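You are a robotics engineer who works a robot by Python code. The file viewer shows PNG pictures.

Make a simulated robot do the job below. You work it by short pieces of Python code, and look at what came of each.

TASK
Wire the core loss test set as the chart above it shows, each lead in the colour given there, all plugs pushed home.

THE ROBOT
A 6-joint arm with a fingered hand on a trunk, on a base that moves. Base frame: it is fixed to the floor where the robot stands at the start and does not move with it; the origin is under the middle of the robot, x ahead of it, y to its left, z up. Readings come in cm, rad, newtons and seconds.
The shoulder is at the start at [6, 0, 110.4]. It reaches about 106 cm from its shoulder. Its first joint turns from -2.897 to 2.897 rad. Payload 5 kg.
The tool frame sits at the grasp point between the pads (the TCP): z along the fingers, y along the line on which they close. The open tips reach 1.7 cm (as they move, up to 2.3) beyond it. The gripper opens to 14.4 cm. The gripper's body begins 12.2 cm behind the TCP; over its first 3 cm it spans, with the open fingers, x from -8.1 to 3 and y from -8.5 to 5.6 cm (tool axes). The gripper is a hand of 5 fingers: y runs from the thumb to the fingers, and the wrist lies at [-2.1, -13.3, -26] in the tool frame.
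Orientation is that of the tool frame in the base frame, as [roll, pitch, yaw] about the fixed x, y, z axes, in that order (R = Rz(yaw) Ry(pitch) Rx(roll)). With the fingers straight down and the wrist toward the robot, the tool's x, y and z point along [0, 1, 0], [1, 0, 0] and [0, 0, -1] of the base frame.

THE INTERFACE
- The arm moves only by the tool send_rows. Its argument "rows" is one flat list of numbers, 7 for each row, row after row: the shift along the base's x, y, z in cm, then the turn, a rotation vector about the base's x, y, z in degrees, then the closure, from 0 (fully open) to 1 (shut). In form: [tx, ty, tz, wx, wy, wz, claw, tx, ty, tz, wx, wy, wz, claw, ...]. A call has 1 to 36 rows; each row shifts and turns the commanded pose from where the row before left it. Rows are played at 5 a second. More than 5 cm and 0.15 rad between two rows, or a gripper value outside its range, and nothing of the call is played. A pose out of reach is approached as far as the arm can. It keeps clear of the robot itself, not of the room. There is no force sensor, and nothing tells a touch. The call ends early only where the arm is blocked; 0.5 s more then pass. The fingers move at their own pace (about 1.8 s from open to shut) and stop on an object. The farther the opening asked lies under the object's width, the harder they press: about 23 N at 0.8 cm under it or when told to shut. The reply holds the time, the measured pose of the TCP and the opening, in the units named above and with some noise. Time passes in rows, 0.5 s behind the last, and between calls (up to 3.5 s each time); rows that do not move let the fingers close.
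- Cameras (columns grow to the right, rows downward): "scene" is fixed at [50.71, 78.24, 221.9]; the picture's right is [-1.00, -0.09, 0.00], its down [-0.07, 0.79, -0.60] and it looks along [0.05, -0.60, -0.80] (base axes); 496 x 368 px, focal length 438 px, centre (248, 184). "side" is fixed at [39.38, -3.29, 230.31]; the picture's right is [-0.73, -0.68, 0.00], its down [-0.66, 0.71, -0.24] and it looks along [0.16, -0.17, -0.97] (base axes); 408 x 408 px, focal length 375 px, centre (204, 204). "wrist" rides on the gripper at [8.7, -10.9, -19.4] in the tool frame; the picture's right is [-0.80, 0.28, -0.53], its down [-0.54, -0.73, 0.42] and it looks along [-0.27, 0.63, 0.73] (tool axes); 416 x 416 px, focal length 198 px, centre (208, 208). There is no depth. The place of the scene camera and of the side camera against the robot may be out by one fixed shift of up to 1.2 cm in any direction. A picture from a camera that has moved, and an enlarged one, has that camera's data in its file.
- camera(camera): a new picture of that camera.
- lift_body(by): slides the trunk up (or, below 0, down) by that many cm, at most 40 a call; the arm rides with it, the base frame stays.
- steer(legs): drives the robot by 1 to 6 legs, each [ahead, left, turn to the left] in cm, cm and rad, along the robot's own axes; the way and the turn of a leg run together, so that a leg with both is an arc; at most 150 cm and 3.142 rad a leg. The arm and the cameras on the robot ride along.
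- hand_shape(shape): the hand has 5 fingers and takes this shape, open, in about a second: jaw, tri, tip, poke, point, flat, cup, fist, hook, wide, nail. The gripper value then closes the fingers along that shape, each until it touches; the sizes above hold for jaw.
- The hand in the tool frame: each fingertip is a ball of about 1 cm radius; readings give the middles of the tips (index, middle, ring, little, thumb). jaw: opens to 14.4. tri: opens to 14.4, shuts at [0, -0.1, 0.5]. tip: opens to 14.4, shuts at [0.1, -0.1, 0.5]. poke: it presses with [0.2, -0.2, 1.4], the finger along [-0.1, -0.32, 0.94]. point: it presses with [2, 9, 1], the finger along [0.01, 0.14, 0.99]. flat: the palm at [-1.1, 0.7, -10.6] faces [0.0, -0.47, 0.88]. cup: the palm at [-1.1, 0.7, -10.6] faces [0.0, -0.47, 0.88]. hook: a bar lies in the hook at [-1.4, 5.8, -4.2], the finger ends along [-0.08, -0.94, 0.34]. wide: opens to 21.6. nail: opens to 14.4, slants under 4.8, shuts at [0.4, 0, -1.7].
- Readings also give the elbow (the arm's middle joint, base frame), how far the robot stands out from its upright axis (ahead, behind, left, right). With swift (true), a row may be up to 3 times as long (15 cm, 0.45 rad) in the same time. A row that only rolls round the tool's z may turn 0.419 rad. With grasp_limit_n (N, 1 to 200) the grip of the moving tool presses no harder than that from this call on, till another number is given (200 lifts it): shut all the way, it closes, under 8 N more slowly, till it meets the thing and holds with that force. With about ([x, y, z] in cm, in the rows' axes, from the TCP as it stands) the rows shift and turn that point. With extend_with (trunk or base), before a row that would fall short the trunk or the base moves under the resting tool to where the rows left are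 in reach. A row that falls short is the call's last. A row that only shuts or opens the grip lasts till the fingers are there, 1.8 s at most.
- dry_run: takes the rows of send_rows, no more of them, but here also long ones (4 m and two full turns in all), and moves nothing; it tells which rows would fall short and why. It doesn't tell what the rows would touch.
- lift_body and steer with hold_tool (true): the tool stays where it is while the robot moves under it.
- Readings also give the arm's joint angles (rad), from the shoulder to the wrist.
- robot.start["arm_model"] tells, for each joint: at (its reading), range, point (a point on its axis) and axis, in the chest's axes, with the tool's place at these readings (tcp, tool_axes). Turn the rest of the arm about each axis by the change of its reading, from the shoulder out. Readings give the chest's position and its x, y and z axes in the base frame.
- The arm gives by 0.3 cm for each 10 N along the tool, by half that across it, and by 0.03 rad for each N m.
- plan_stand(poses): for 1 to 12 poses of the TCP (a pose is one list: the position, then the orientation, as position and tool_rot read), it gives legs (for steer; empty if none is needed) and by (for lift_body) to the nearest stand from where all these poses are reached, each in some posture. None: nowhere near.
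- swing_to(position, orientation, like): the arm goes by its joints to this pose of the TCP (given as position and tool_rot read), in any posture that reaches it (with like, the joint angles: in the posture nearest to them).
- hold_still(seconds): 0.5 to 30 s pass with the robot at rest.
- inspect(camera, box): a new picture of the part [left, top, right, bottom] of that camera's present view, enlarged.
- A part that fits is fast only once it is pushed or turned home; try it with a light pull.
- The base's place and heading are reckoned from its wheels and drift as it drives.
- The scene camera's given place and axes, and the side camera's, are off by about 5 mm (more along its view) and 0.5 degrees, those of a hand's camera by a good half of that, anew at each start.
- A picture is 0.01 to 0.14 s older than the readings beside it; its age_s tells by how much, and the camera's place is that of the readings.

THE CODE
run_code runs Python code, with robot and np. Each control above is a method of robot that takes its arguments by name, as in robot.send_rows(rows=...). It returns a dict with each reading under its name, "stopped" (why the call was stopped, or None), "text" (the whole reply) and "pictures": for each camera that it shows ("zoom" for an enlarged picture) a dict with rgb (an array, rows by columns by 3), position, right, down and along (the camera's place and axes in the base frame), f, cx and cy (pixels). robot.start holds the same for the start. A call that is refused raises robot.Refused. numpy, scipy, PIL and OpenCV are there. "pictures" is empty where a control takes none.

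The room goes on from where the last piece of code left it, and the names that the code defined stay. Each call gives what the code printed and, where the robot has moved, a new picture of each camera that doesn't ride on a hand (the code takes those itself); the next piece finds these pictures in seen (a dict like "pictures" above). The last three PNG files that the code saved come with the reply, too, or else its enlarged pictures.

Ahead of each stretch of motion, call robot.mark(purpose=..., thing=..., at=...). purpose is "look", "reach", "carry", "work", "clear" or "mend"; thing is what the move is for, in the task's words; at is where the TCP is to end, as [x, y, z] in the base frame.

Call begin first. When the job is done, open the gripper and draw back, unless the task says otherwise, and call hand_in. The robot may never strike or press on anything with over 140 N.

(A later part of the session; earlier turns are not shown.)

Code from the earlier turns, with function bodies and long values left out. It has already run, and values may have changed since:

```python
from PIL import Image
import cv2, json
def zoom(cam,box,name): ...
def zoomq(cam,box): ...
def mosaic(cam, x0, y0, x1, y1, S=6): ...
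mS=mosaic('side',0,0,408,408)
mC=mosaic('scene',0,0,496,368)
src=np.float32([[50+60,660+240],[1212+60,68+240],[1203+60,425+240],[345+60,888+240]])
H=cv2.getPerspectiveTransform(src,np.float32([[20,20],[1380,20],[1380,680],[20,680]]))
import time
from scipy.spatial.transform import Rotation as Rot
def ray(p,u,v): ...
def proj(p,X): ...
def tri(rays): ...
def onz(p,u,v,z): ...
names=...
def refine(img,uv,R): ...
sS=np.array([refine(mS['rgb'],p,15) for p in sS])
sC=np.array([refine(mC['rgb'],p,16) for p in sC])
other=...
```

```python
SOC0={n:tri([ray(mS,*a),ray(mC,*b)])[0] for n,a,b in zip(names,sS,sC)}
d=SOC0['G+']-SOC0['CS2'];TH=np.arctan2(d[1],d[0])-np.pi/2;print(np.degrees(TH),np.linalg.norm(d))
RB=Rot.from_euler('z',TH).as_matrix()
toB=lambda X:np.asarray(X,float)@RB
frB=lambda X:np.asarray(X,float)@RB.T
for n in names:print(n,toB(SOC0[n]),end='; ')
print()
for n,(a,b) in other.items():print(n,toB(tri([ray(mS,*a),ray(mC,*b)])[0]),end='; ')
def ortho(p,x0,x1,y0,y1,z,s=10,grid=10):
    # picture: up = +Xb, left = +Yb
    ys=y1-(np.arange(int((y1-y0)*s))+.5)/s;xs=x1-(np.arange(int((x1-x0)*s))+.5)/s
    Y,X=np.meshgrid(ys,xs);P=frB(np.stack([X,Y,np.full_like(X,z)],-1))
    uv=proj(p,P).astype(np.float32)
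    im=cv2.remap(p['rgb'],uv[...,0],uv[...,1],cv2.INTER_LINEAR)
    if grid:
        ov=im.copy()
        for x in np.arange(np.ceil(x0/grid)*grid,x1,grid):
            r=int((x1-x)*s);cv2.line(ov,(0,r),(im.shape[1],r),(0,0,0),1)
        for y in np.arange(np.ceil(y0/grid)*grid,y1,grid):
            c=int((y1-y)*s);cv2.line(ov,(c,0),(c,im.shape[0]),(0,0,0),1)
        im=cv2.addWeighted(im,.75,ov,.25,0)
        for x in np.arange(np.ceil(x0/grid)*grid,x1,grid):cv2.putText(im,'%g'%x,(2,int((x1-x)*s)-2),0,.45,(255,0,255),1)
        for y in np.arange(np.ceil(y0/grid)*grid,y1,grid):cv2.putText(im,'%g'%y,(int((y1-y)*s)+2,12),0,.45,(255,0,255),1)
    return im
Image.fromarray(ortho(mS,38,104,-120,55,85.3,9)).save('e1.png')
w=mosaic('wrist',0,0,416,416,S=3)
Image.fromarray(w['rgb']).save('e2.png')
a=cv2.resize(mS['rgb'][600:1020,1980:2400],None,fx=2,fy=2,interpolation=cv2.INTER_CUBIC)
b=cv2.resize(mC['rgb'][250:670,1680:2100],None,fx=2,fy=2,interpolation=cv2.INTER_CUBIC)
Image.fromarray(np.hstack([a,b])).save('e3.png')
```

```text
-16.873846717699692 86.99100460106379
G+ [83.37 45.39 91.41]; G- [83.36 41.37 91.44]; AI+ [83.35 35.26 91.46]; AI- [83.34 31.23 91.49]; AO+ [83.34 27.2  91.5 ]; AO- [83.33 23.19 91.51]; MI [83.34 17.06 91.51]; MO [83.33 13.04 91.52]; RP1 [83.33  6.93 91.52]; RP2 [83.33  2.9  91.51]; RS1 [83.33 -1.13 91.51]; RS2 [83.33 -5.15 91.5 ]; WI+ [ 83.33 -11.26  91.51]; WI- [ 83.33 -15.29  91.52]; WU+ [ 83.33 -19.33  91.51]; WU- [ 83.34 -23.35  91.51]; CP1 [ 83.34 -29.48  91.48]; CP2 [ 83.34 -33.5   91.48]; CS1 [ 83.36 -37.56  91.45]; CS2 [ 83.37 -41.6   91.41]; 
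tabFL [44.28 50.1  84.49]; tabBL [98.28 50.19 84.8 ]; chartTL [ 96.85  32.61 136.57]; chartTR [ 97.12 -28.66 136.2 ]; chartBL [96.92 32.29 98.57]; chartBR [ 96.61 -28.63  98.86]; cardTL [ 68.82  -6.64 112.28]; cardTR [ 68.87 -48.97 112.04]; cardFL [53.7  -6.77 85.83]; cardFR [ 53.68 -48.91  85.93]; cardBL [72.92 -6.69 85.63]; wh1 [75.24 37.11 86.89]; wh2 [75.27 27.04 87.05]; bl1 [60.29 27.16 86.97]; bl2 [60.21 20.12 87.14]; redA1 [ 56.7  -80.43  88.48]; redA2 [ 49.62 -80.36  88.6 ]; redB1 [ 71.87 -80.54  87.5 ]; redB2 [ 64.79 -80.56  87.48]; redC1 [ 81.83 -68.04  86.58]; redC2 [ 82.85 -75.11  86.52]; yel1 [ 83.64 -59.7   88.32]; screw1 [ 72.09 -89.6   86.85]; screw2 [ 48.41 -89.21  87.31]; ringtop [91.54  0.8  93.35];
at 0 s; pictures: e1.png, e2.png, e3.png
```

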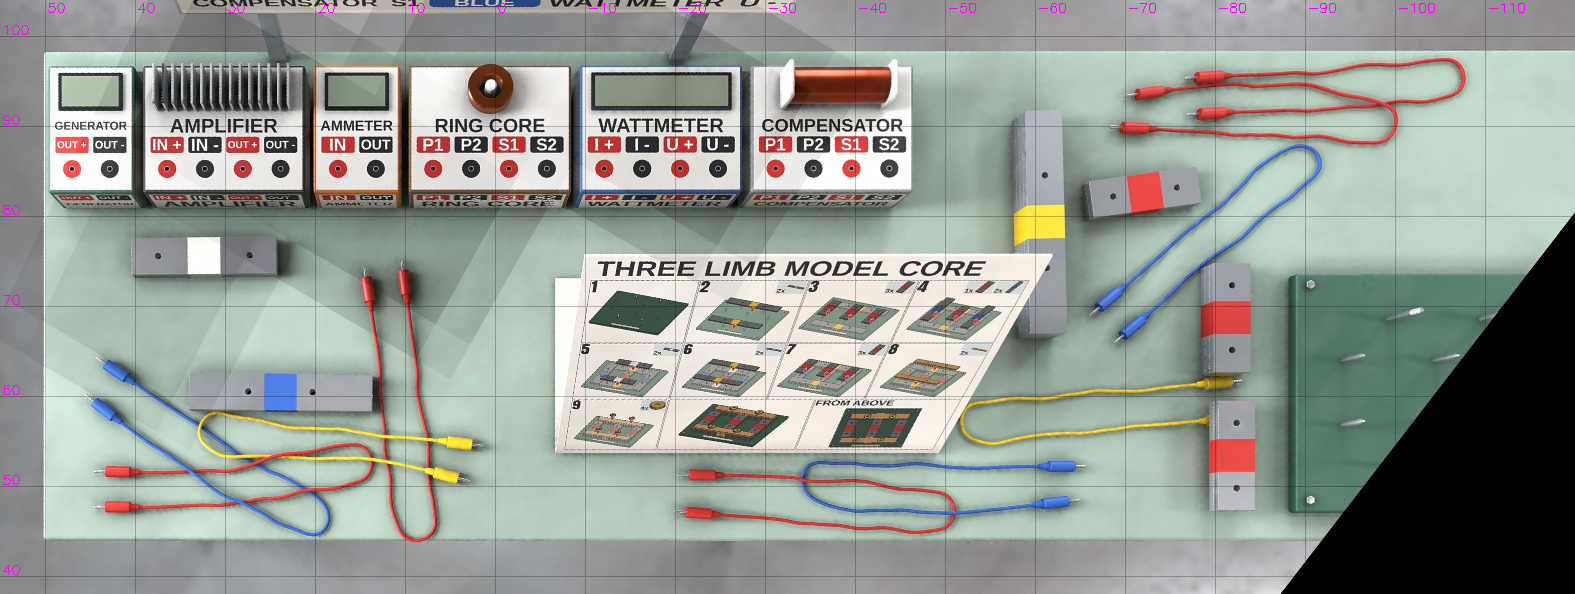

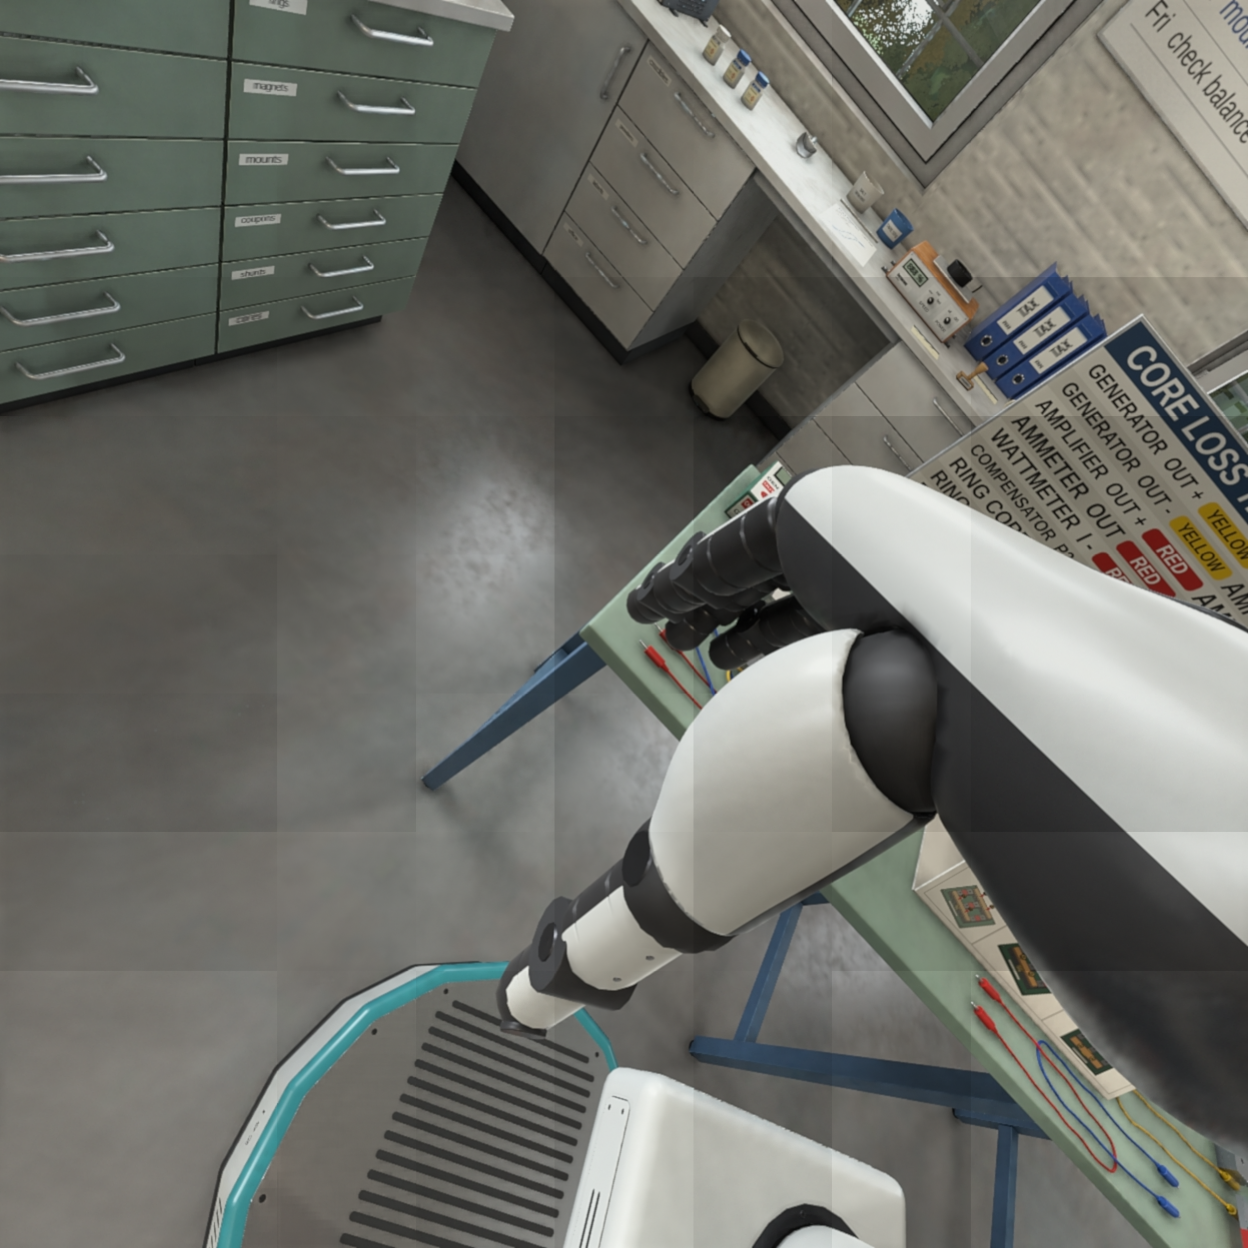

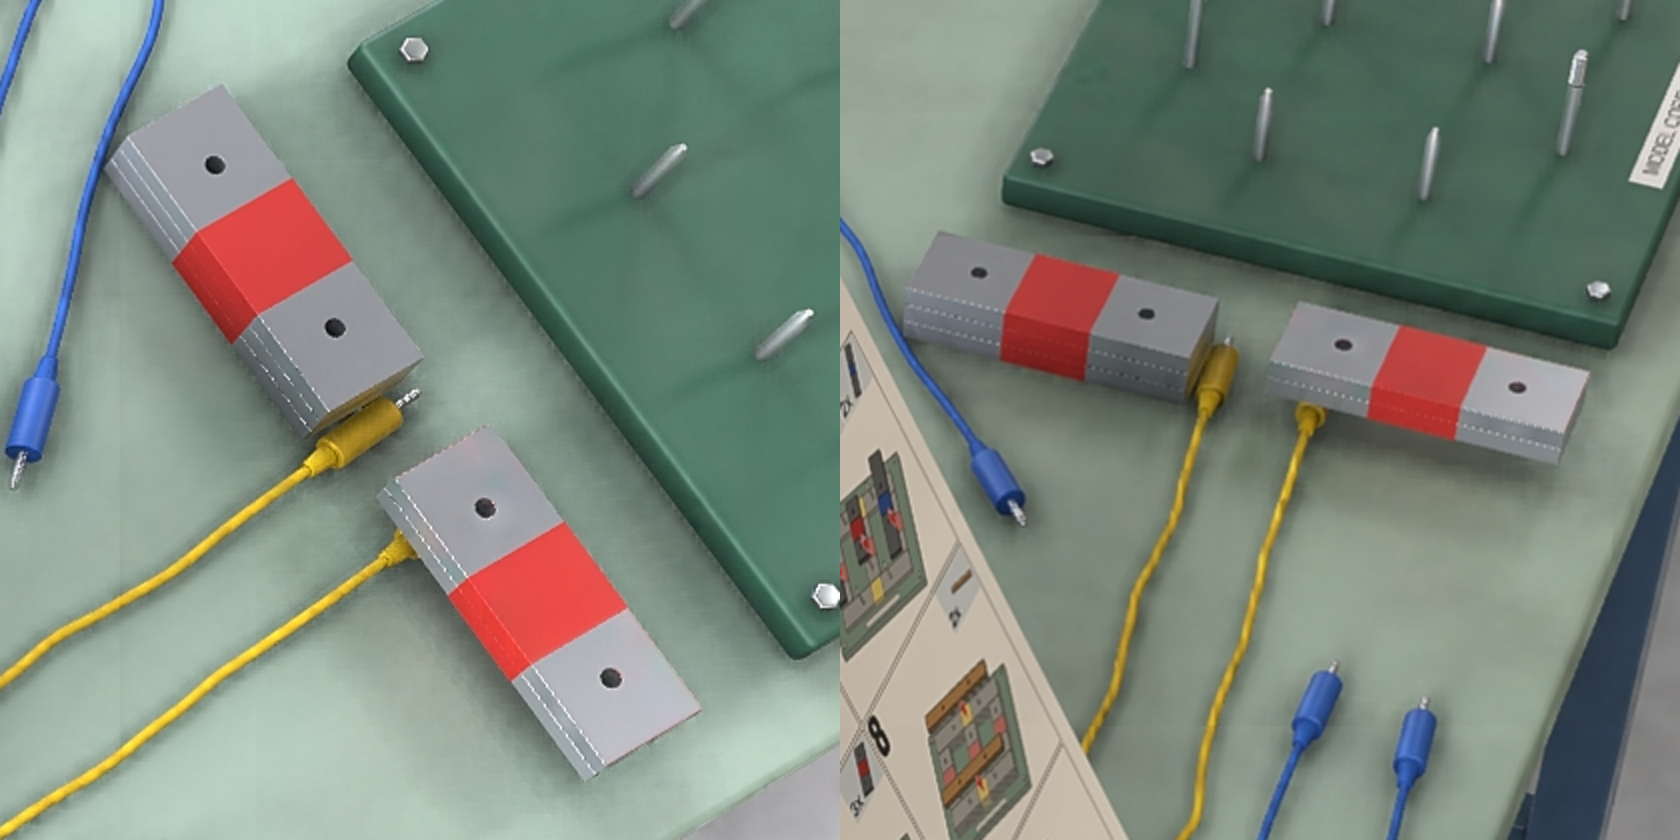

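```python
robot.mark(purpose='reach',thing='plug of a red lead',at=[72,-10,88])
r=robot.hand_shape(shape='tip')
print(r['text'])
h1=mosaic('scene',310,250,496,368)
w=mosaic('wrist',130,110,416,380,S=4)
Image.fromarray(h1['rgb']).save('e1.png');Image.fromarray(w['rgb']).save('e2.png')
a=mosaic('side',270,110,408,200)
b=mosaic('scene',270,30,370,110)
print(a['rgb'].shape,b['rgb'].shape)
Image.fromarray(np.hstack([a['rgb'][:480],b['rgb'][:480]])).save('e3.png')
```

```text
t: 0.9
position: [24.72, 42.82, 120.0]
tool_rot: [-3.141, 0.002, 1.569]
gripper_width: 14.0
shape: tip
fingertips: [[-0.05, 7.61, 0.61], [-1.27, -0.47, -5.95], [-3.58, -0.97, -7.61], [-5.15, -1.25, -7.98], [-0.04, -8.27, 0.31]]
joint angles: [-1.44, -0.119, 0.0, 1.782, -1.168, 1.705, 1.002]
elbow: [5.88, -0.25, 146.11]
trunk travel left (down, up): [-51.3, 7.7]
robot x, y, heading: [0.15, -0.15, -0.003]
stands out: [33.6, 31.9, 53.3, 31.9]
chest position: [0.07, 0.1, 110.5]
chest axes: [[1.0, 0.0, 0.0002], [0.0, 1.0, -0.0013], [-0.0002, 0.0013, 1.0]]
(540, 828, 3) (480, 600, 3)
at 1 s; pictures: scene, side, e1.png, e2.png, e3.png
```

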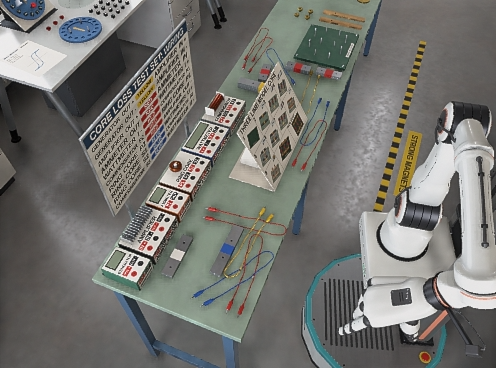

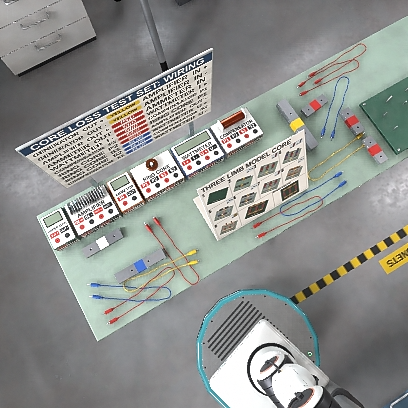

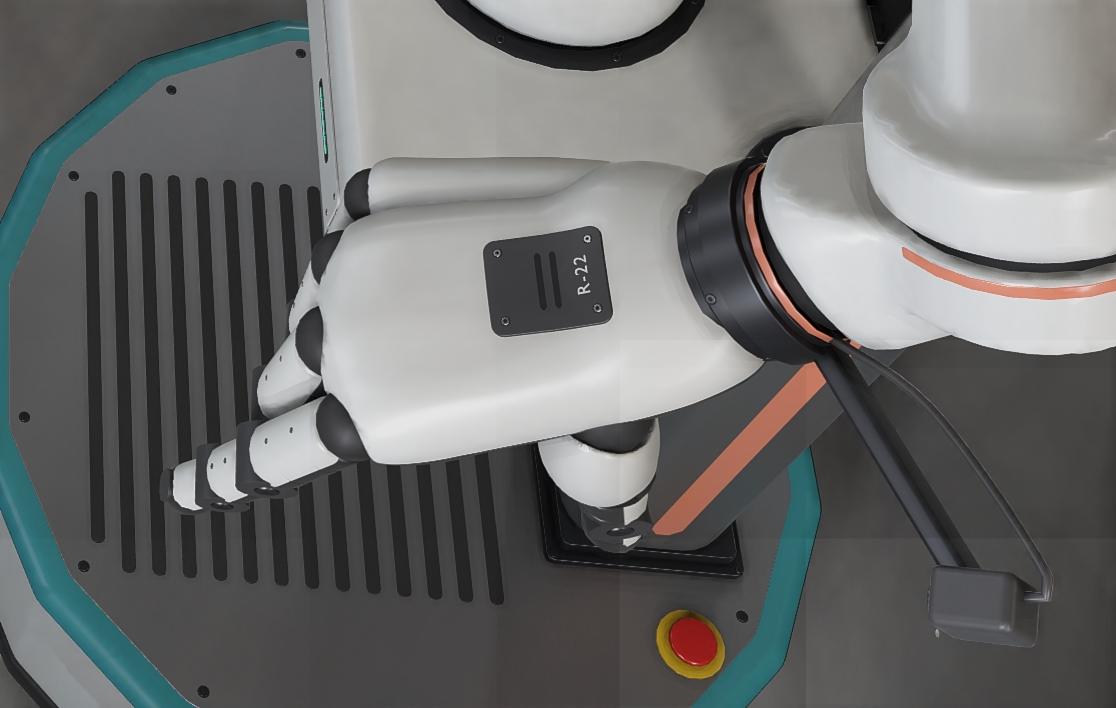

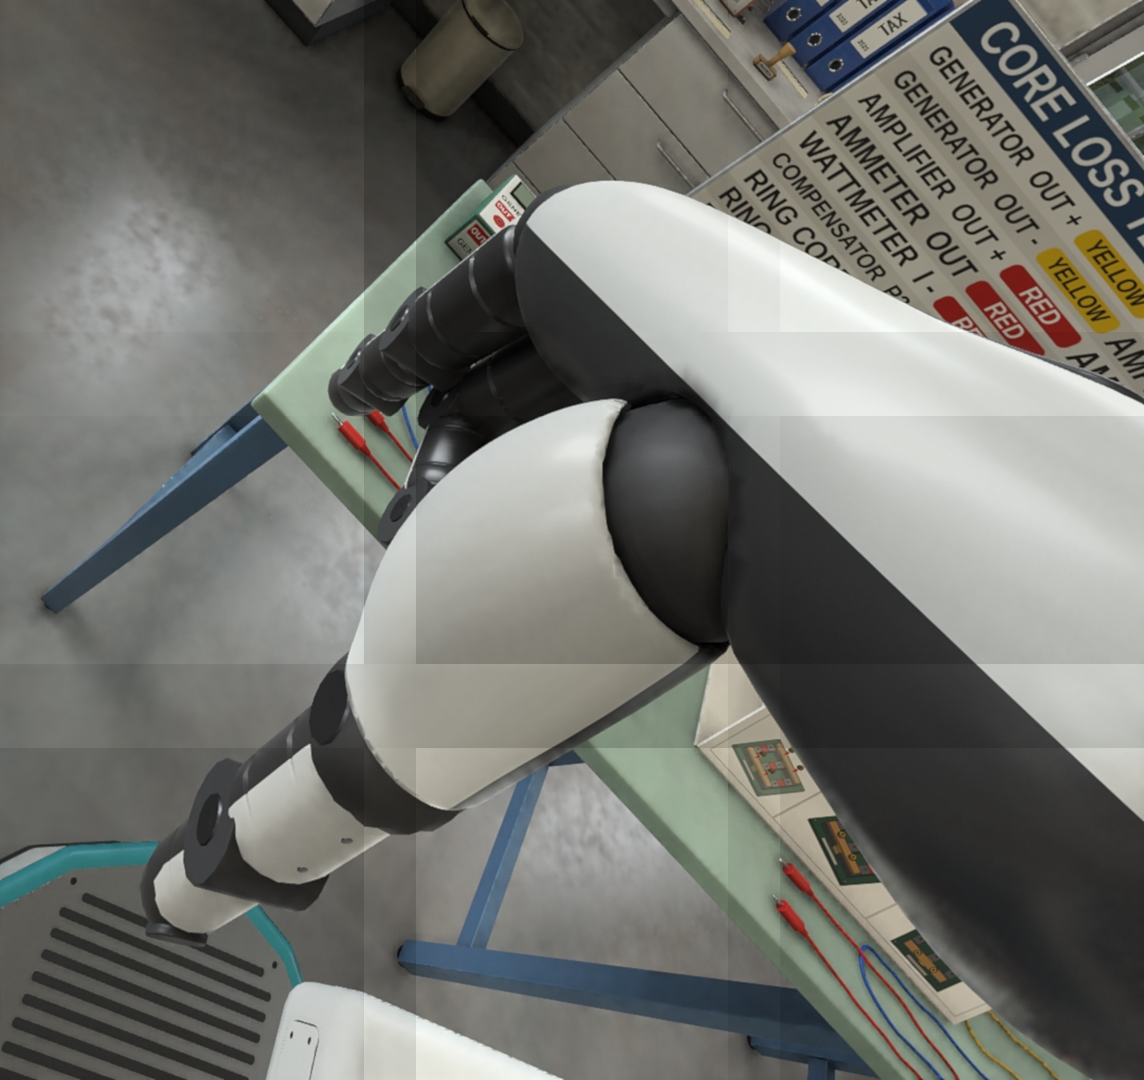

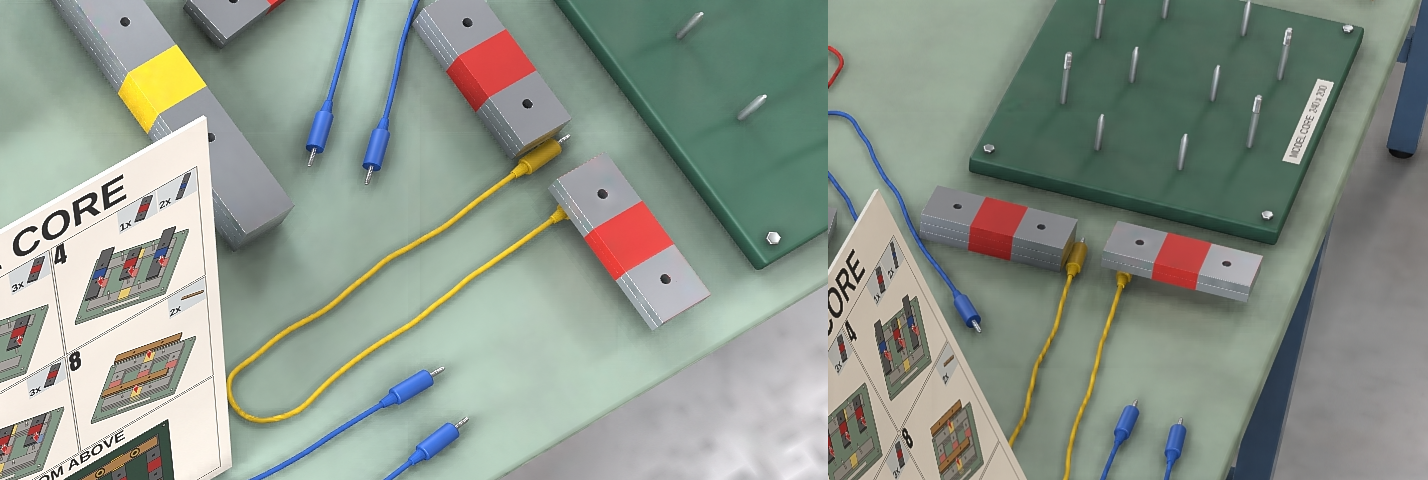

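```python
lib=r'''
import numpy as np, cv2
from scipy.spatial.transform import Rotation as Rot, Slerp
from scipy.optimize import least_squares
AM=robot.start['arm_model'];IDX=[0,1,3,4,5,6]
Q0=np.array(AM['at'])[IDX];QR=np.array(AM['range'])[IDX];QP=np.array(AM['point'])[IDX];QA=np.array(AM['axis'])[IDX];QA=QA/np.linalg.norm(QA,axis=1)[:,None]
T0p=np.array(AM['tcp']);T0R=Rot.from_matrix(np.array(AM['tool_axes']).T).as_matrix()
def skew(a):return np.array([[0,-a[2],a[1]],[a[2],0,-a[0]],[-a[1],a[0],0]])
QK=[skew(a) for a in QA];QK2=[k@k for k in QK];I3=np.eye(3)
def Rz(a):c,s=np.cos(a),np.sin(a);return np.array([[c,-s,0],[s,c,0],[0,0,1.]])
def Ry(a):c,s=np.cos(a),np.sin(a);return np.array([[c,0,s],[0,1.,0],[-s,0,c]])
def Rx(a):c,s=np.cos(a),np.sin(a);return np.array([[1.,0,0],[0,c,-s],[0,s,c]])
def rv(R):return Rot.from_matrix(R).as_rotvec()
def rvq(R):
    v=np.array([R[2,1]-R[1,2],R[0,2]-R[2,0],R[1,0]-R[0,1]])/2;s=np.linalg.norm(v);c=(np.trace(R)-1)/2
    if s<1e-6:return v if c>0 else rv(R)
    return v/s*np.arctan2(s,c)
def fk(q):
    R=I3;t=np.zeros(3);P=np.zeros((6,3));A=np.zeros((6,3))
    for i in range(6):
        P[i]=R@QP[i]+t;A[i]=R@QA[i];d=q[i]-Q0[i]
        Ri=I3+np.sin(d)*QK[i]+(1-np.cos(d))*QK2[i]
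        t=t+R@(QP[i]-Ri@QP[i]);R=R@Ri
    return R@T0p+t,R@T0R,P,A
def ik(p,R,q,n=40):
    q=np.array(q,float)
    for _ in range(n):
        pp,RR,P,A=fk(q);e=np.r_[p-pp,30*rvq(R@RR.T)]
        en=np.linalg.norm(e)
        if en<0.02:return q,True
        J=np.vstack([np.cross(A,pp-P).T,30*A.T])
        dq=J.T@np.linalg.solve(J@J.T+(0.05+0.02*en**2)*np.eye(6),e)
        m=np.abs(dq).max()
        q=q+dq*min(1,0.5/m)
    return q,False
# stand = (Xb,Yb,heading in bench frame, chest z)
def chest(st):return np.array([st[0],st[1],st[3]]),Rz(st[2])
def ikB(p,R,st,q,n=40):
    c,C=chest(st);return ik(C.T@(p-c),C.T@R,q,n)
def lim(q):return min((q-QR[:,0]).min(),(QR[:,1]-q).min())
def wrap(q):return (q+np.pi)%(2*np.pi)-np.pi
def ikall(p,R,st):
    c,C=chest(st);w=C.T@(p+R@np.array([-2.1,-13.3,-26])-c);a=-np.arctan2(w[1],w[0]-6);out=[]
    for q6 in (1.3,-1.3):
        for q5 in (-2,0,2):
            for q7 in (-1.6,1.6):
                q,ok=ikB(p,R,st,[a,0.5,1.4,q5,q6,q7],30);q=wrap(q)
                if ok and q[2]>0 and abs(wrap(q[0]-a))<1.2 and not any(np.abs(q-o).max()<.05 for o in out):out.append(q)
    return out
def toolR(yaw,pitch,phi=48,s=1,roll=0):
    f=np.radians(phi);a=np.array([1.,0,0]);d=np.array([0,0,-1.])
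    x=s*(np.sin(f)*a-np.cos(f)*d);z=np.cos(f)*a+np.sin(f)*d
    return Rz(np.radians(yaw))@Ry(np.radians(pitch))@Rx(np.radians(roll))@np.stack([x,np.cross(z,x),z],1)
def caps2sph(caps,step=1.2):
    o=[]
    for a,b,r1,r2 in caps:
        a=np.array(a,float);b=np.array(b,float);n=max(2,int(np.linalg.norm(b-a)/step)+2)
        for t in np.linspace(0,1,n):o.append(np.r_[a+t*(b-a),r1+t*(r2-r1)])
    return np.array(o)
'''
open('lib1.py','w').write(lib);exec(lib)
q=np.array(r['joint angles'])[IDX];p,R,P,A=fk(q);print(p+r['chest position'],r['position'],P+r['chest position'])
for nm,uv in {'legA':(1775,1400),'legB':(2018,775),'legC':(2193,330)}.items():print(nm,toB(onz(mC,*uv,0)))
for z in (85,88,91,93):print(z,onz(mC,2178,1275,z),onz(mS,1580,1915,z))
print('trunk corner',tri([ray(mC,2178,1275),ray(mS,1580+1,1915)]))
print('leg FL via wrist',toB(onz(w,50,605,0)),toB(onz(w,405,955,0)),toB(onz(w,750,1040,0)))
Image.fromarray(mS['rgb'][1650:2448,1100:2448]).save('e1.png')
```

```text
[ 24.76  42.57 120.26] [24.72, 42.82, 120.0] [[  6.08  -0.02  93.36]
 [  6.08  -0.05 110.52]
 [  6.05  -0.4  146.11]
 [  7.8   12.91 148.82]
 [ 11.43  40.46 146.28]
 [ 15.64  40.45 140.69]]
legA [ 49.49 -43.49   0.  ]
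legB [  49.73 -134.67    0.  ]
legC [  49.72 -225.52    0.  ]
85 [ 16.09 -15.86  85.  ] [ 17.33 -11.94  85.  ]
88 [ 16.85 -13.8   88.  ] [ 17.79 -11.76  88.  ]
91 [ 17.6  -11.73  91.  ] [ 18.25 -11.58  91.  ]
93 [ 18.11 -10.36  93.  ] [ 18.55 -11.46  93.  ]
trunk corner (array([ 17.96, -11.56,  91.27]), np.float64(0.2836135661370404))
leg FL via wrist [48.15 46.84  0.  ] [ 49.05 -43.54   0.  ] [  89.86 -133.24    0.  ]
at 1 s; pictures: e1.png
```

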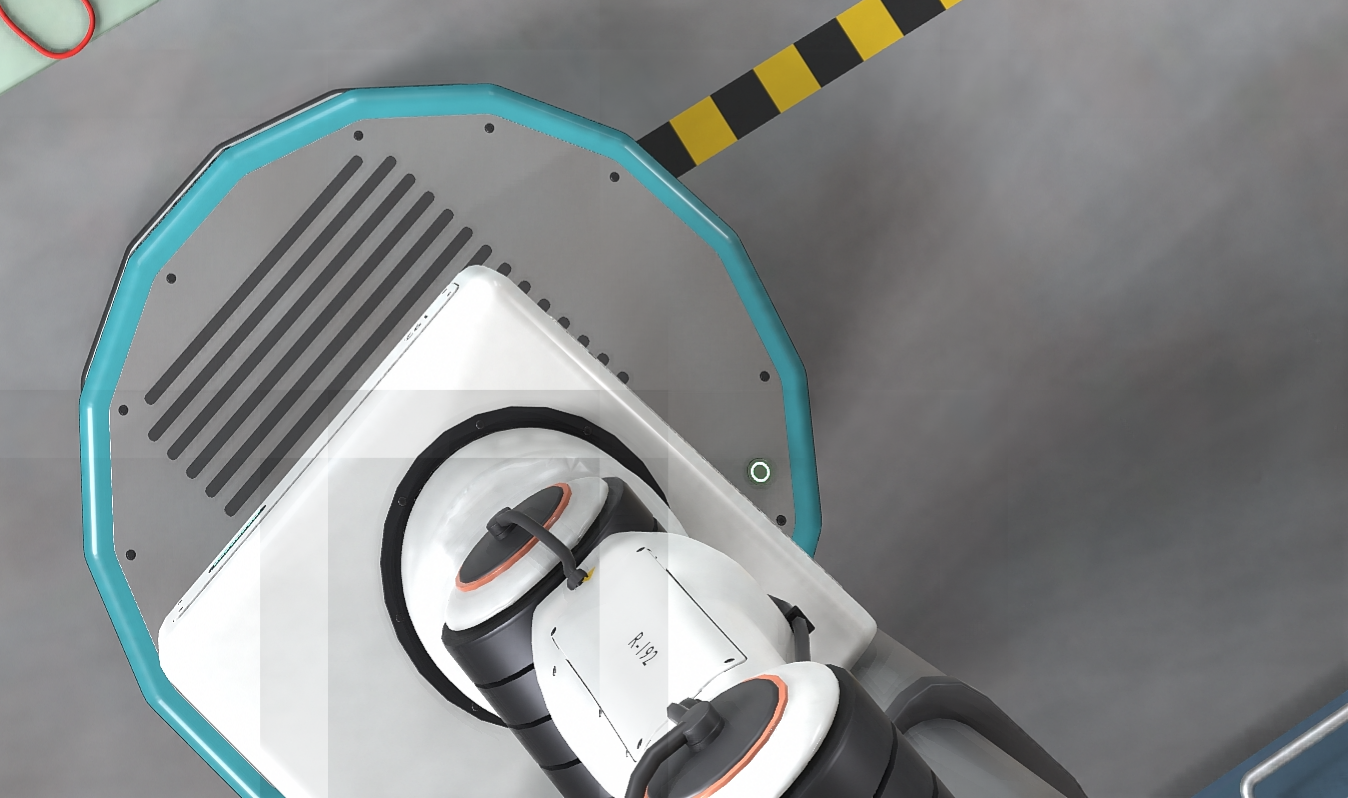

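```python
lib2=r'''
def boxsd(P,lo,hi):
    lo=np.array(lo,float);hi=np.array(hi,float);d=np.abs(P-(lo+hi)/2)-(hi-lo)/2
    return np.linalg.norm(np.maximum(d,0),axis=-1)+np.minimum(d.max(-1),0)
ZT=84.7
BOX={'table':([44.2,-230,81],[98.3,50.2,ZT]),'inst':([80.8,-44.2,84],[94.6,48,91.5]),'fins':([89.5,22,91],[94.5,36.5,94.2]),'ring':([89,-1.8,91],[94,3.4,93.5]),
'coil':([89.3,-41.6,91],[93.8,-29.5,95.8]),'chart':([96,-29,84],[98,33,136.8]),'wh':([73.2,24,84],[77.3,40.1,87]),'bl':([58.2,13.5,84],[62.3,33.7,87.1]),
'yel':([67,-62,84],[91.5,-57.5,88.4]),'redC':([79.5,-78,84],[85.2,-65.3,86.6]),'redB':([62.3,-82.7,84],[74.4,-78.4,87.5]),'redA':([47.1,-82.5,84],[59.2,-78.3,88.6]),'plate':([46.5,-118,84],[74,-87.8,87]),'pins':([50,-115,84],[71,-92.5,93])}
def cardsd(P):
    # triangle prism: front foot, top, back foot
    V=np.array([[53.5,85.0],[68.9,112.5],[73.0,85.0]]);p=P[:,[0,2]];d=np.full(len(P),1e9);ins=np.ones(len(P),bool)
    for i in range(3):
        a=V[i];e=V[(i+1)%3]-a;t=np.clip((p-a)@e/(e@e),0,1);d=np.minimum(d,np.linalg.norm(p-a-t[:,None]*e,axis=1))
        ins&=(e[0]*(p[:,1]-a[1])-e[1]*(p[:,0]-a[0]))<0
    d=np.where(ins,-d,d);dy=np.abs(P[:,1]+27.8)-21.3
    return np.hypot(np.maximum(d,0),np.maximum(dy,0))+np.minimum(np.maximum(d,dy),0)
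_LO=np.array([v[0] for v in BOX.values()],float);_HI=np.array([v[1] for v in BOX.values()],float);ENVN=list(BOX)+['card']
def envsd(P):
    d=np.abs(P[:,None]-(_LO+_HI)/2)-(_HI-_LO)/2
    s=np.linalg.norm(np.maximum(d,0),axis=-1)+np.minimum(d.max(-1),0)
    return np.c_[s,cardsd(P)]
HAND={'palm':caps2sph([((-.5,-7,-18),(.9,2,-10),2.6,2.0),((-2.1,-7,-18),(-2.4,2,-10.3),3,2.0),((-4,-7,-18),(-6.2,.8,-11.5),2.6,2.0)],2),
'thumb':caps2sph([((.5,-4.5,-14),(.5,-4.8,-7.5),2.5,1.7),((.5,-4.8,-7.5),(.2,-3.2,-2.8),1.4,1.2)],1.5),
'index':caps2sph([((1,2.8,-9.3),(.7,4.6,-4.8),1.4,1.2),((.7,4.6,-4.8),(.4,3.4,-2),1.2,1.1)],1.5),
'curl':caps2sph([((-1.3,4.6,-5),(-1.3,1.7,-3.7),1.15,1.1),((-1.3,1.7,-3.7),(-1.3,-.5,-6),1.1,1),((-3.6,4,-6),(-3.6,1.2,-5.4),1.1,1.1),((-3.6,1.2,-5.4),(-3.6,-1,-7.6),1.1,1),((-5.6,3.2,-7.2),(-5.3,.8,-6.2),1.1,1),((-5.3,.8,-6.2),(-5.2,-1.2,-8),1,1)],1.5),
'cam':caps2sph([((9,-11.6,-20.3),(9.1,-11.8,-20.5),2.5,2.5),((1,-9.3,-20.5),(9,-11.6,-20.3),1,1)],2)}
def armsph(q,st):
    p,R,P,A=fk(q);c,C=chest(st);P=P@C.T+c;A=A@C.T;p=C@p+c;R=C@R
    w0=P[4]-7.3*A[3]*0; 
    return p,R,P,A
_HS=np.vstack(list(HAND.values()));_HN=sum([[k]*len(v) for k,v in HAND.items()],[])
def handsph(p,R):return np.c_[_HS[:,:3]@R.T+p,_HS[:,3]]
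def _line(a,b,r1,r2,n):
    t=np.linspace(0,1,n)[:,None];return np.hstack([a+t*(b-a),r1+t*(r2-r1)])
def bodysph(q,st):
    p,R,P,A=armsph(q,st)
    # ends of forearm axis and of last axis (where they meet the oblique axis)
    def meet(p1,a1,p2,a2):
        n=p2-p1;d=a1@a2;t=(n@a1-d*(n@a2))/(1-d*d);return p1+t*a1
    f=meet(P[3],A[3],P[4],A[4]);g=meet(P[5],A[5],P[4],A[4])
    S=np.vstack([_line(P[1],P[2],7.5,7.5,8),_line(P[2],f,7,5,12),_line(f,g,5,4.6,3),_line(g,P[5]+1.0*A[5],4.6,4,3)])
    return S,['upper']*8+['fore']*12+['wrist']*6,p,R
def clear(q,st,skip=()):
    S,N,p,R=bodysph(q,st);S=np.vstack([S,handsph(p,R)]);N=N+_HN
    D=envsd(S[:,:3])-S[:,3:4]
    for k in skip:D[[i for i,n in enumerate(N) if n==k[0]],ENVN.index(k[1])]=99
    i,j=np.unravel_index(D.argmin(),D.shape);return D[i,j],N[i],ENVN[j]
SK=[(a,b) for a in ('thumb','index','curl') for b in ('table','inst')]
def man(q):
    pp,RR,P,A=fk(q);J=np.vstack([np.cross(A,pp-P).T,30*A.T]);return np.linalg.svd(J)[1][-1]
'''
open('lib2.py','w').write(lib2);exec(lib2)
SOC={n:toB(SOC0[n]) for n in names}
def report(p,R,st,tag):
    s=''
    for q in ikall(p,R,st):
        if lim(q)>0:
            c=clear(q,st,SK);s+=' | %s lim%.2f man%.1f c%.1f %s-%s'%(np.round(q[2:],1),lim(q),man(q),c[0],c[1],c[2])
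    print(tag,s)
for n,st in (('G+',(14,10,0,112)),('MI',(14,10,0,112)),('WI+',(14,10,0,112)),('WU-',(14,0,0,112)),('CS2',(14,-10,0,118)),('CS2',(14,-60,0,118))):
    for s,yaws in ((1,(65,90,115,180,225)),(-1,(180,245,270))):
        for yaw in yaws:report(SOC[n]+[0,0,2],toolR(yaw,90,48 if s>0 else 42,s),st,'%s s%d yaw%d'%(n,s,yaw))
```

```text
G+ s1 yaw65 
G+ s1 yaw90  | [ 0.8 -1.5  1.7  0.3] lim0.79 man5.8 c7.6 palm-inst | [ 0.8  2.6 -1.7 -1.8] lim0.25 man6.2 c7.6 palm-inst
G+ s1 yaw115  | [ 1.4 -1.6  1.1  0.6] lim1.16 man9.1 c7.7 palm-inst | [ 1.4  2.2 -1.1 -1.9] lim0.71 man9.2 c7.7 palm-inst
G+ s1 yaw180  | [ 1.9 -0.7 -0.4 -0.4] lim0.65 man4.7 c7.6 palm-inst | [1.9 2.2 0.4 2.6] lim0.44 man4.7 c7.6 palm-inst
G+ s1 yaw225  | [1.5 0.9 1.3 2.8] lim0.24 man10.2 c6.1 thumb-fins | [ 1.5 -1.6 -1.3  0.3] lim1.08 man9.9 c6.1 thumb-fins
G+ s-1 yaw180  | [ 1.3 -1.4  1.6  2.6] lim0.35 man8.9 c7.2 curl-wh | [ 1.3  2.6 -1.6  0.4] lim0.24 man9.3 c7.2 curl-wh
G+ s-1 yaw245  | [ 2.  -2.6  0.4 -2.7] lim0.25 man3.9 c4.1 curl-fins | [ 2.   0.7 -0.4  0.6] lim0.61 man3.9 c4.1 curl-fins
G+ s-1 yaw270  | [ 1.8  1.9  0.4 -1.4] lim0.73 man4.3 c1.9 curl-fins | [ 1.8 -1.  -0.4  1.9] lim0.73 man4.3 c1.9 curl-fins
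MI s1 yaw65  | [ 1.3 -1.5  1.6  0.6] lim1.20 man9.2 c2.3 index-fins | [ 1.3  2.6 -1.6 -1.6] lim0.29 man9.9 c2.3 index-fins
MI s1 yaw90  | [ 1.7 -1.6  1.1  0.8] lim0.85 man10.4 c1.5 index-fins | [ 1.7  2.1 -1.1 -1.7] lim0.75 man10.5 c1.5 index-fins
MI s1 yaw115  | [ 2.  -2.   0.7  1.1] lim0.53 man7.2 c2.9 index-fins | [ 2.   1.5 -0.7 -1.7] lim0.53 man7.2 c2.8 index-fins
MI s1 yaw180  | [2.1 1.5 0.9 2.6] lim0.37 man8.3 c5.7 fore-card | [ 2.1 -1.2 -0.9 -0.1] lim0.49 man8.3 c5.7 fore-card
MI s1 yaw225  | [1.5 0.5 1.7 2.4] lim0.56 man10.4 c1.8 fore-card | [ 1.5 -1.7 -1.7  0.3] lim1.09 man9.9 c1.8 fore-card
MI s-1 yaw180  | [ 2.  -1.6  1.1  3. ] lim0.01 man10.2 c7.0 thumb-fins | [ 2.   2.1 -1.1  0.4] lim0.59 man10.3 c7.0 thumb-fins
MI s-1 yaw245  | [ 2.2  2.2  0.5 -1.8] lim0.41 man5.2 c4.7 palm-inst | [ 2.2 -0.7 -0.5  1.6] lim0.41 man5.2 c4.7 palm-inst
MI s-1 yaw270  | [ 1.9  1.3  0.8 -1.4] lim0.68 man8.3 c-0.3 fore-card | [ 1.9 -1.4 -0.8  2.1] lim0.68 man8.3 c-0.3 fore-card
WI+ s1 yaw65  | [ 1.6 -1.6  1.1  0.7] lim0.96 man10.0 c4.8 palm-ring | [ 1.6  2.1 -1.1 -1.8] lim0.73 man10.2 c4.8 palm-ring
WI+ s1 yaw90  | [ 1.9 -2.   0.7  1. ] lim0.63 man6.9 c4.5 index-ring | [ 1.9  1.5 -0.7 -1.7] lim0.63 man6.9 c4.5 index-ring
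WI+ s1 yaw115  | [ 2.1  0.4 -0.4 -1.1] lim0.46 man5.0 c-0.4 wrist-card
WI+ s1 yaw180  | [1.7 0.8 1.3 2.6] lim0.36 man11.1 c-4.4 wrist-card | [ 1.7 -1.6 -1.3  0.2] lim0.89 man10.8 c-4.4 wrist-card
WI+ s1 yaw225  | [ 0.7 -0.1  2.4  2.1] lim0.48 man4.8 c-2.0 fore-card | [ 0.7 -1.5 -2.4  0.7] lim0.48 man4.0 c-2.0 fore-card
WI+ s-1 yaw180  | [ 2.1  1.4 -0.6  0.4] lim0.46 man6.2 c-3.2 palm-card
WI+ s-1 yaw245  | [ 1.8  1.3  0.8 -1.4] lim0.78 man8.1 c-4.4 wrist-card | [ 1.8 -1.4 -0.8  2.2] lim0.78 man8.1 c-4.4 wrist-card
WI+ s-1 yaw270  | [ 1.4  0.8  1.3 -1.4] lim1.19 man9.9 c-4.1 fore-card | [ 1.4 -1.7 -1.3  2.4] lim0.56 man9.6 c-4.1 fore-card
WU- s1 yaw65  | [ 1.6 -1.6  1.1  0.7] lim0.96 man9.8 c2.5 fore-card | [ 1.6  2.1 -1.1 -1.8] lim0.75 man10.0 c2.4 fore-card
WU- s1 yaw90  | [ 1.9 -2.   0.7  1.1] lim0.64 man6.7 c-3.5 fore-card | [ 1.9  1.5 -0.7 -1.7] lim0.64 man6.7 c-3.5 fore-card
WU- s1 yaw115  | [ 2.1  0.3 -0.4 -1.1] lim0.48 man4.9 c-4.0 cam-card
WU- s1 yaw180  | [1.6 0.8 1.3 2.6] lim0.36 man11.0 c-4.4 wrist-card | [ 1.6 -1.6 -1.3  0.3] lim0.94 man10.6 c-4.4 wrist-card
WU- s1 yaw225  | [ 0.6 -0.2  2.5  2. ] lim0.37 man3.5 c-3.0 fore-card | [ 0.6 -1.4 -2.5  0.9] lim0.37 man2.9 c-3.0 fore-card
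WU- s-1 yaw180  | [ 2.1  1.4 -0.6  0.4] lim0.48 man5.9 c-5.1 wrist-card
WU- s-1 yaw245  | [ 1.7  1.2  0.9 -1.4] lim0.83 man8.3 c-4.4 wrist-card | [ 1.7 -1.5 -0.9  2.2] lim0.77 man8.3 c-4.4 wrist-card
WU- s-1 yaw270  | [ 1.3  0.7  1.3 -1.4] lim1.19 man9.6 c-4.1 fore-card | [ 1.3 -1.7 -1.3  2.5] lim0.53 man9.3 c-4.1 fore-card
CS2 s1 yaw65  | [ 1.6 -1.7  1.   0.9] lim1.00 man8.8 c-0.9 index-coil | [ 1.6  1.9 -1.  -1.8] lim0.94 man8.8 c-0.9 index-coil
CS2 s1 yaw90  | [ 1.9 -2.3  0.6  1.3] lim0.53 man6.2 c-3.9 fore-card | [ 1.9  1.1 -0.6 -1.5] lim0.71 man6.3 c-3.9 fore-card
CS2 s1 yaw115  | [ 2.  -0.1 -0.5 -0.8] lim0.59 man6.1 c-4.1 cam-card | [2.  2.8 0.5 2.1] lim0.05 man6.1 c-4.1 cam-card
CS2 s1 yaw180  | [1.4 0.7 1.4 2.6] lim0.41 man10.0 c-2.8 wrist-card | [ 1.4 -1.6 -1.4  0.3] lim1.15 man9.5 c-2.8 wrist-card
CS2 s1 yaw225 
CS2 s-1 yaw180  | [ 2.  -2.4  0.6 -2.8] lim0.20 man5.9 c-5.1 wrist-card | [ 2.   1.  -0.6  0.6] lim0.58 man5.9 c-5.1 wrist-card
CS2 s-1 yaw245  | [ 1.5  1.1  0.9 -1.4] lim1.07 man8.6 c-1.8 wrist-card | [ 1.5 -1.5 -0.9  2.3] lim0.75 man8.6 c-1.8 wrist-card
CS2 s-1 yaw270  | [ 1.   0.6  1.4 -1.4] lim0.91 man7.3 c1.0 cam-card | [ 1.  -1.7 -1.4  2.5] lim0.46 man6.9 c1.0 cam-card
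CS2 s1 yaw65  | [ 0.9 -1.5  1.8  0.5] lim0.91 man6.6 c-0.9 index-coil | [ 0.9  2.7 -1.8 -1.5] lim0.13 man7.3 c-0.9 index-coil
CS2 s1 yaw90  | [ 1.5 -1.6  1.3  0.8] lim1.10 man9.9 c-3.9 fore-card | [ 1.5  2.3 -1.3 -1.7] lim0.60 man10.2 c-3.9 fore-card
CS2 s1 yaw115  | [ 1.8 -1.9  0.9  1.1] lim0.73 man8.4 c-4.1 cam-card | [ 1.8  1.7 -0.9 -1.6] lim0.73 man8.4 c-4.1 cam-card
CS2 s1 yaw180  | [ 2.1 -0.9 -0.8 -0.3] lim0.50 man7.4 c-2.8 wrist-card | [2.1 1.9 0.8 2.4] lim0.50 man7.4 c-2.8 wrist-card
CS2 s1 yaw225  | [1.5 0.7 1.4 2.5] lim0.51 man10.8 c3.4 palm-card | [ 1.5 -1.6 -1.4  0.2] lim1.03 man10.3 c3.4 palm-card
CS2 s-1 yaw180  | [ 1.8  2.3 -1.2  0.5] lim0.61 man10.9 c-5.1 wrist-card
CS2 s-1 yaw245  | [ 2.1  2.8  0.5 -2.2] lim0.09 man6.5 c-1.8 wrist-card | [ 2.1 -0.1 -0.5  1.2] lim0.44 man6.4 c-1.8 wrist-card
CS2 s-1 yaw270  | [ 1.9  1.7  0.7 -1.7] lim0.65 man7.0 c1.0 cam-card | [ 1.9 -1.1 -0.7  1.9] lim0.65 man6.9 c1.0 cam-card
at 1 s; pictures: none, as the robot has not moved
```

```python
t0=time.time()
def scan(pos,s,phi,pitch,st,yaws,skip=SK):
    out={}
    for br,seed in (('A',None),('B',None)):
        q=None
        for yaw in yaws:
            R=toolR(yaw,pitch,phi,s);ok=False
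            if q is not None:q,ok=ikB(pos,R,st,q,15);q=wrap(q)
            if not ok or (q[4]>0)!=(br=='A'):
                L=[x for x in ikall(pos,R,st) if (x[4]>0)==(br=='A')]
                if not L:q=None;continue
                q=L[0]
            if lim(q)>0.1 and man(q)>3:
                c=clear(q,st,skip);out[(br,yaw)]=c
    return out
for n in ('WI+','WU+','WU-','CP1','CP2','CS2'):
  for s,phi in ((1,46),(-1,38)):
    for st in ((14,10,0,118),(14,-25,0,118),(14,-60,0,118)):
        yaws=list(range(55,125,5))+list(range(200,290,10)) if s>0 else list(range(90,160,10))+list(range(245,320,5))
        o=scan(SOC[n]+[0,0,2],s,phi,90,st,yaws)
        good={}
        for (br,y),c in o.items():
            if c[0]>0.8:good[y]=max(good.get(y,-9),c[0])
        print(n,s,st[1],' '.join('%d:%.1f'%(y,good[y]) for y in sorted(good)))
print(time.time()-t0)
```

```text
WI+ 1 10 55:4.6 60:5.0 65:5.1 70:5.0 75:5.0 80:5.0 85:4.9 90:4.8 95:4.3 100:3.0 105:1.7
WI+ 1 -25 55:4.5 60:5.0 65:5.1 70:5.0 75:5.0 80:5.0 85:4.9 90:4.8 95:4.3 100:3.0 105:1.7 220:1.5 230:3.1 240:3.9 250:1.8
WI+ 1 -60 220:1.0 230:2.1 240:2.2
WI+ -1 10 110:0.9 120:2.7 130:2.6 140:1.5
WI+ -1 -25 120:2.7 130:2.7 140:1.5 295:1.3 300:2.3 305:2.8 310:2.4 315:1.6
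WI+ -1 -60 300:1.4 305:1.9 310:1.9 315:1.6
WU+ 1 10 55:4.6 60:5.0 65:5.6 70:5.1 75:3.8 80:2.7 85:1.1
WU+ 1 -25 55:3.1 60:3.1 65:2.9 70:2.4 75:1.8 80:1.2 220:1.4 230:2.8 240:3.5 250:3.2 260:1.4
WU+ 1 -60 220:1.3 230:2.6 240:3.2 250:2.5
WU+ -1 10 110:0.9 120:2.7 130:2.0
WU+ -1 -25 120:2.2 130:2.0 295:1.0 300:1.0 305:1.1 310:1.3 315:1.6
WU+ -1 -60 295:1.0 300:1.0 305:1.1 310:1.3 315:1.6
WU- 1 10 55:4.5 60:4.4 65:3.4 70:2.3 75:0.9
WU- 1 -25 55:2.5 60:2.0 65:1.5 220:1.3 230:2.6 240:3.1 250:2.6
WU- 1 -60 220:1.4 230:2.8 240:3.4 250:2.6
WU- -1 10 110:0.9 120:2.7 130:2.0
WU- -1 -25 110:0.9 120:2.4 130:2.0
WU- -1 -60 
CP1 1 10 
CP1 1 -25 220:1.1 230:2.2 240:2.4 250:1.1
CP1 1 -60 220:2.0 230:3.7 240:3.1 250:2.4 260:1.6
CP1 -1 10 110:0.9 120:2.7 130:2.0
CP1 -1 -25 110:0.9 120:2.7 130:2.0
CP1 -1 -60 
CP2 1 10 
CP2 1 -25 220:1.4 230:1.9 240:1.5
CP2 1 -60 210:1.7 220:3.2 230:3.7 240:3.1 250:2.4 260:1.6
CP2 -1 10 110:0.9 120:2.7 130:2.0
CP2 -1 -25 110:0.9 120:2.7 130:2.0
CP2 -1 -60 
CS2 1 10 
CS2 1 -25 200:1.8 210:2.7 220:3.2 230:2.7
CS2 1 -60 200:1.8 210:2.7 220:3.2 230:3.9 240:4.3 250:3.6 260:2.9
CS2 -1 10 120:1.3 130:1.5
CS2 -1 -25 110:1.2 120:2.7 130:2.1 265:1.0 270:1.3 275:1.2 280:1.0
CS2 -1 -60 265:1.0 270:1.3 275:1.2 280:1.0
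52.34265351295471
at 1 s; pictures: none, as the robot has not moved
```

```python
im=ortho(mS,66,78,6,18,85.4,60,1)
im2=ortho(mC,66,78,6,18,85.4,60,1)
Image.fromarray(np.hstack([im,im2])).save('e1.png')
lib3=r'''
from scipy.interpolate import CubicSpline, PchipInterpolator
def track(poses,st,q,skip=SK,verbose=True,every=1):
    qs=[];worst=(99,);ml=9;mm=99;jump=0
    for i,(p,R) in enumerate(poses):
        q2,ok=ikB(p,R,st,q,25)
        if not ok:
            if verbose:print('IK fails at',i,'of',len(poses),p,q)
            return None
        jump=max(jump,np.abs(q2-q).max() if i else 0);q=q2;qs.append(q);ml=min(ml,lim(q));mm=min(mm,man(q))
        if i%every==0 or i==len(poses)-1:
            c=clear(q,st,skip)
            if c[0]<worst[0]:worst=c+(i,)
    info=dict(n=len(poses),lim=round(ml,2),man=round(mm,1),jump=round(jump,2),clear=(round(worst[0],1),)+worst[1:],q=q)
    if verbose:print(info)
    info['qs']=qs
    return info
def spline(way,vmax=4.2,wmax=0.13,v0=1.2,v1=0.6,acc=1.1):
    # way: list of (p,R); smooth path through them, cut into rows with a gentle start and stop
    P=np.array([w[0] for w in way],float);Rs=Rot.from_matrix([w[1] for w in way]);Qt=Rs.as_quat()
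    for i in range(1,len(Qt)):
        if Qt[i]@Qt[i-1]<0:Qt[i]*=-1
    k=vmax/wmax
    d=[max(np.linalg.norm(P[i+1]-P[i]),k*(Rs[i+1]*Rs[i].inv()).magnitude(),1e-3) for i in range(len(P)-1)];s=np.r_[0,np.cumsum(d)]
    u=np.linspace(0,s[-1],max(50,int(s[-1]*10)))
    Pd=PchipInterpolator(s,P)(u);Qd=PchipInterpolator(s,Qt)(u);Rd=Rot.from_quat(Qd)
    ds=np.maximum(np.linalg.norm(np.diff(Pd,axis=0),axis=1),k*(Rd[1:]*Rd[:-1].inv()).magnitude());S=np.r_[0,np.cumsum(ds+1e-9)];L=S[-1]
    v=np.minimum(vmax,np.minimum(np.sqrt(v0**2+2*acc*S),np.sqrt(v1**2+2*acc*0.6*(L-S))))
    T=np.r_[0,np.cumsum(np.diff(S)/(0.5*(v[1:]+v[:-1])))];n=max(1,int(np.ceil(T[-1])))
    uu=np.interp(np.linspace(0,T[-1],n+1)[1:],T,u)
    return list(zip(PchipInterpolator(s,P)(uu),Rot.from_quat(PchipInterpolator(s,Qt)(uu)).as_matrix()))
def eul(r):return Rot.from_euler('xyz',r).as_matrix()
'''
open('lib3.py','w').write(lib3);exec(lib3)
c=robot.camera(camera='wrist');print(c['text'])
st=(13,10,-TH,110.5)
p0=toB(r['position'])+[13,10,0];R0=RB.T@eul(r['tool_rot']);q0=np.array(r['joint angles'])[IDX]
pg=np.array([72,14,85.3]);Rg=toolR(3,0)
way=[(p0,R0),(pg+[-6,4,18],Rg),(pg+[0,0,5],Rg),(pg,Rg)]
i1=track(spline(way),st,q0)
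for yaw in (75,90,110):
  so=SOC['MO']+[0,0,2]
  i2=track(spline([(pg,Rg),(pg+[0,0,6],toolR(3,5)),(so+[-4,0,6],toolR(yaw*.7,70)),(so+[0,0,3],toolR(yaw,90)),(so,toolR(yaw,90))]),st,i1['q'])
```

```text
taken
{'n': 26, 'lim': np.float64(-0.43), 'man': np.float64(9.0), 'jump': np.float64(0.13), 'clear': (np.float64(-0.2), 'curl', 'bl', 25), 'q': array([-0.12,  0.46,  2.34, -1.93,  1.  ,  3.43])}
{'n': 21, 'lim': np.float64(-0.33), 'man': np.float64(9.0), 'jump': np.float64(0.32), 'clear': (np.float64(1.1), 'curl', 'bl', 0), 'q': array([-0.08,  0.71,  1.54, -1.56,  1.32,  0.66])}
{'n': 22, 'lim': np.float64(-0.33), 'man': np.float64(9.0), 'jump': np.float64(0.32), 'clear': (np.float64(1.2), 'curl', 'bl', 0), 'q': array([-0.07,  0.57,  1.76, -1.67,  1.05,  0.79])}
{'n': 24, 'lim': np.float64(-0.33), 'man': np.float64(6.9), 'jump': np.float64(0.32), 'clear': (np.float64(1.2), 'curl', 'bl', 0), 'q': array([ 0.  ,  0.43,  2.01, -1.99,  0.71,  1.04])}
at 1 s; pictures: e1.png
```

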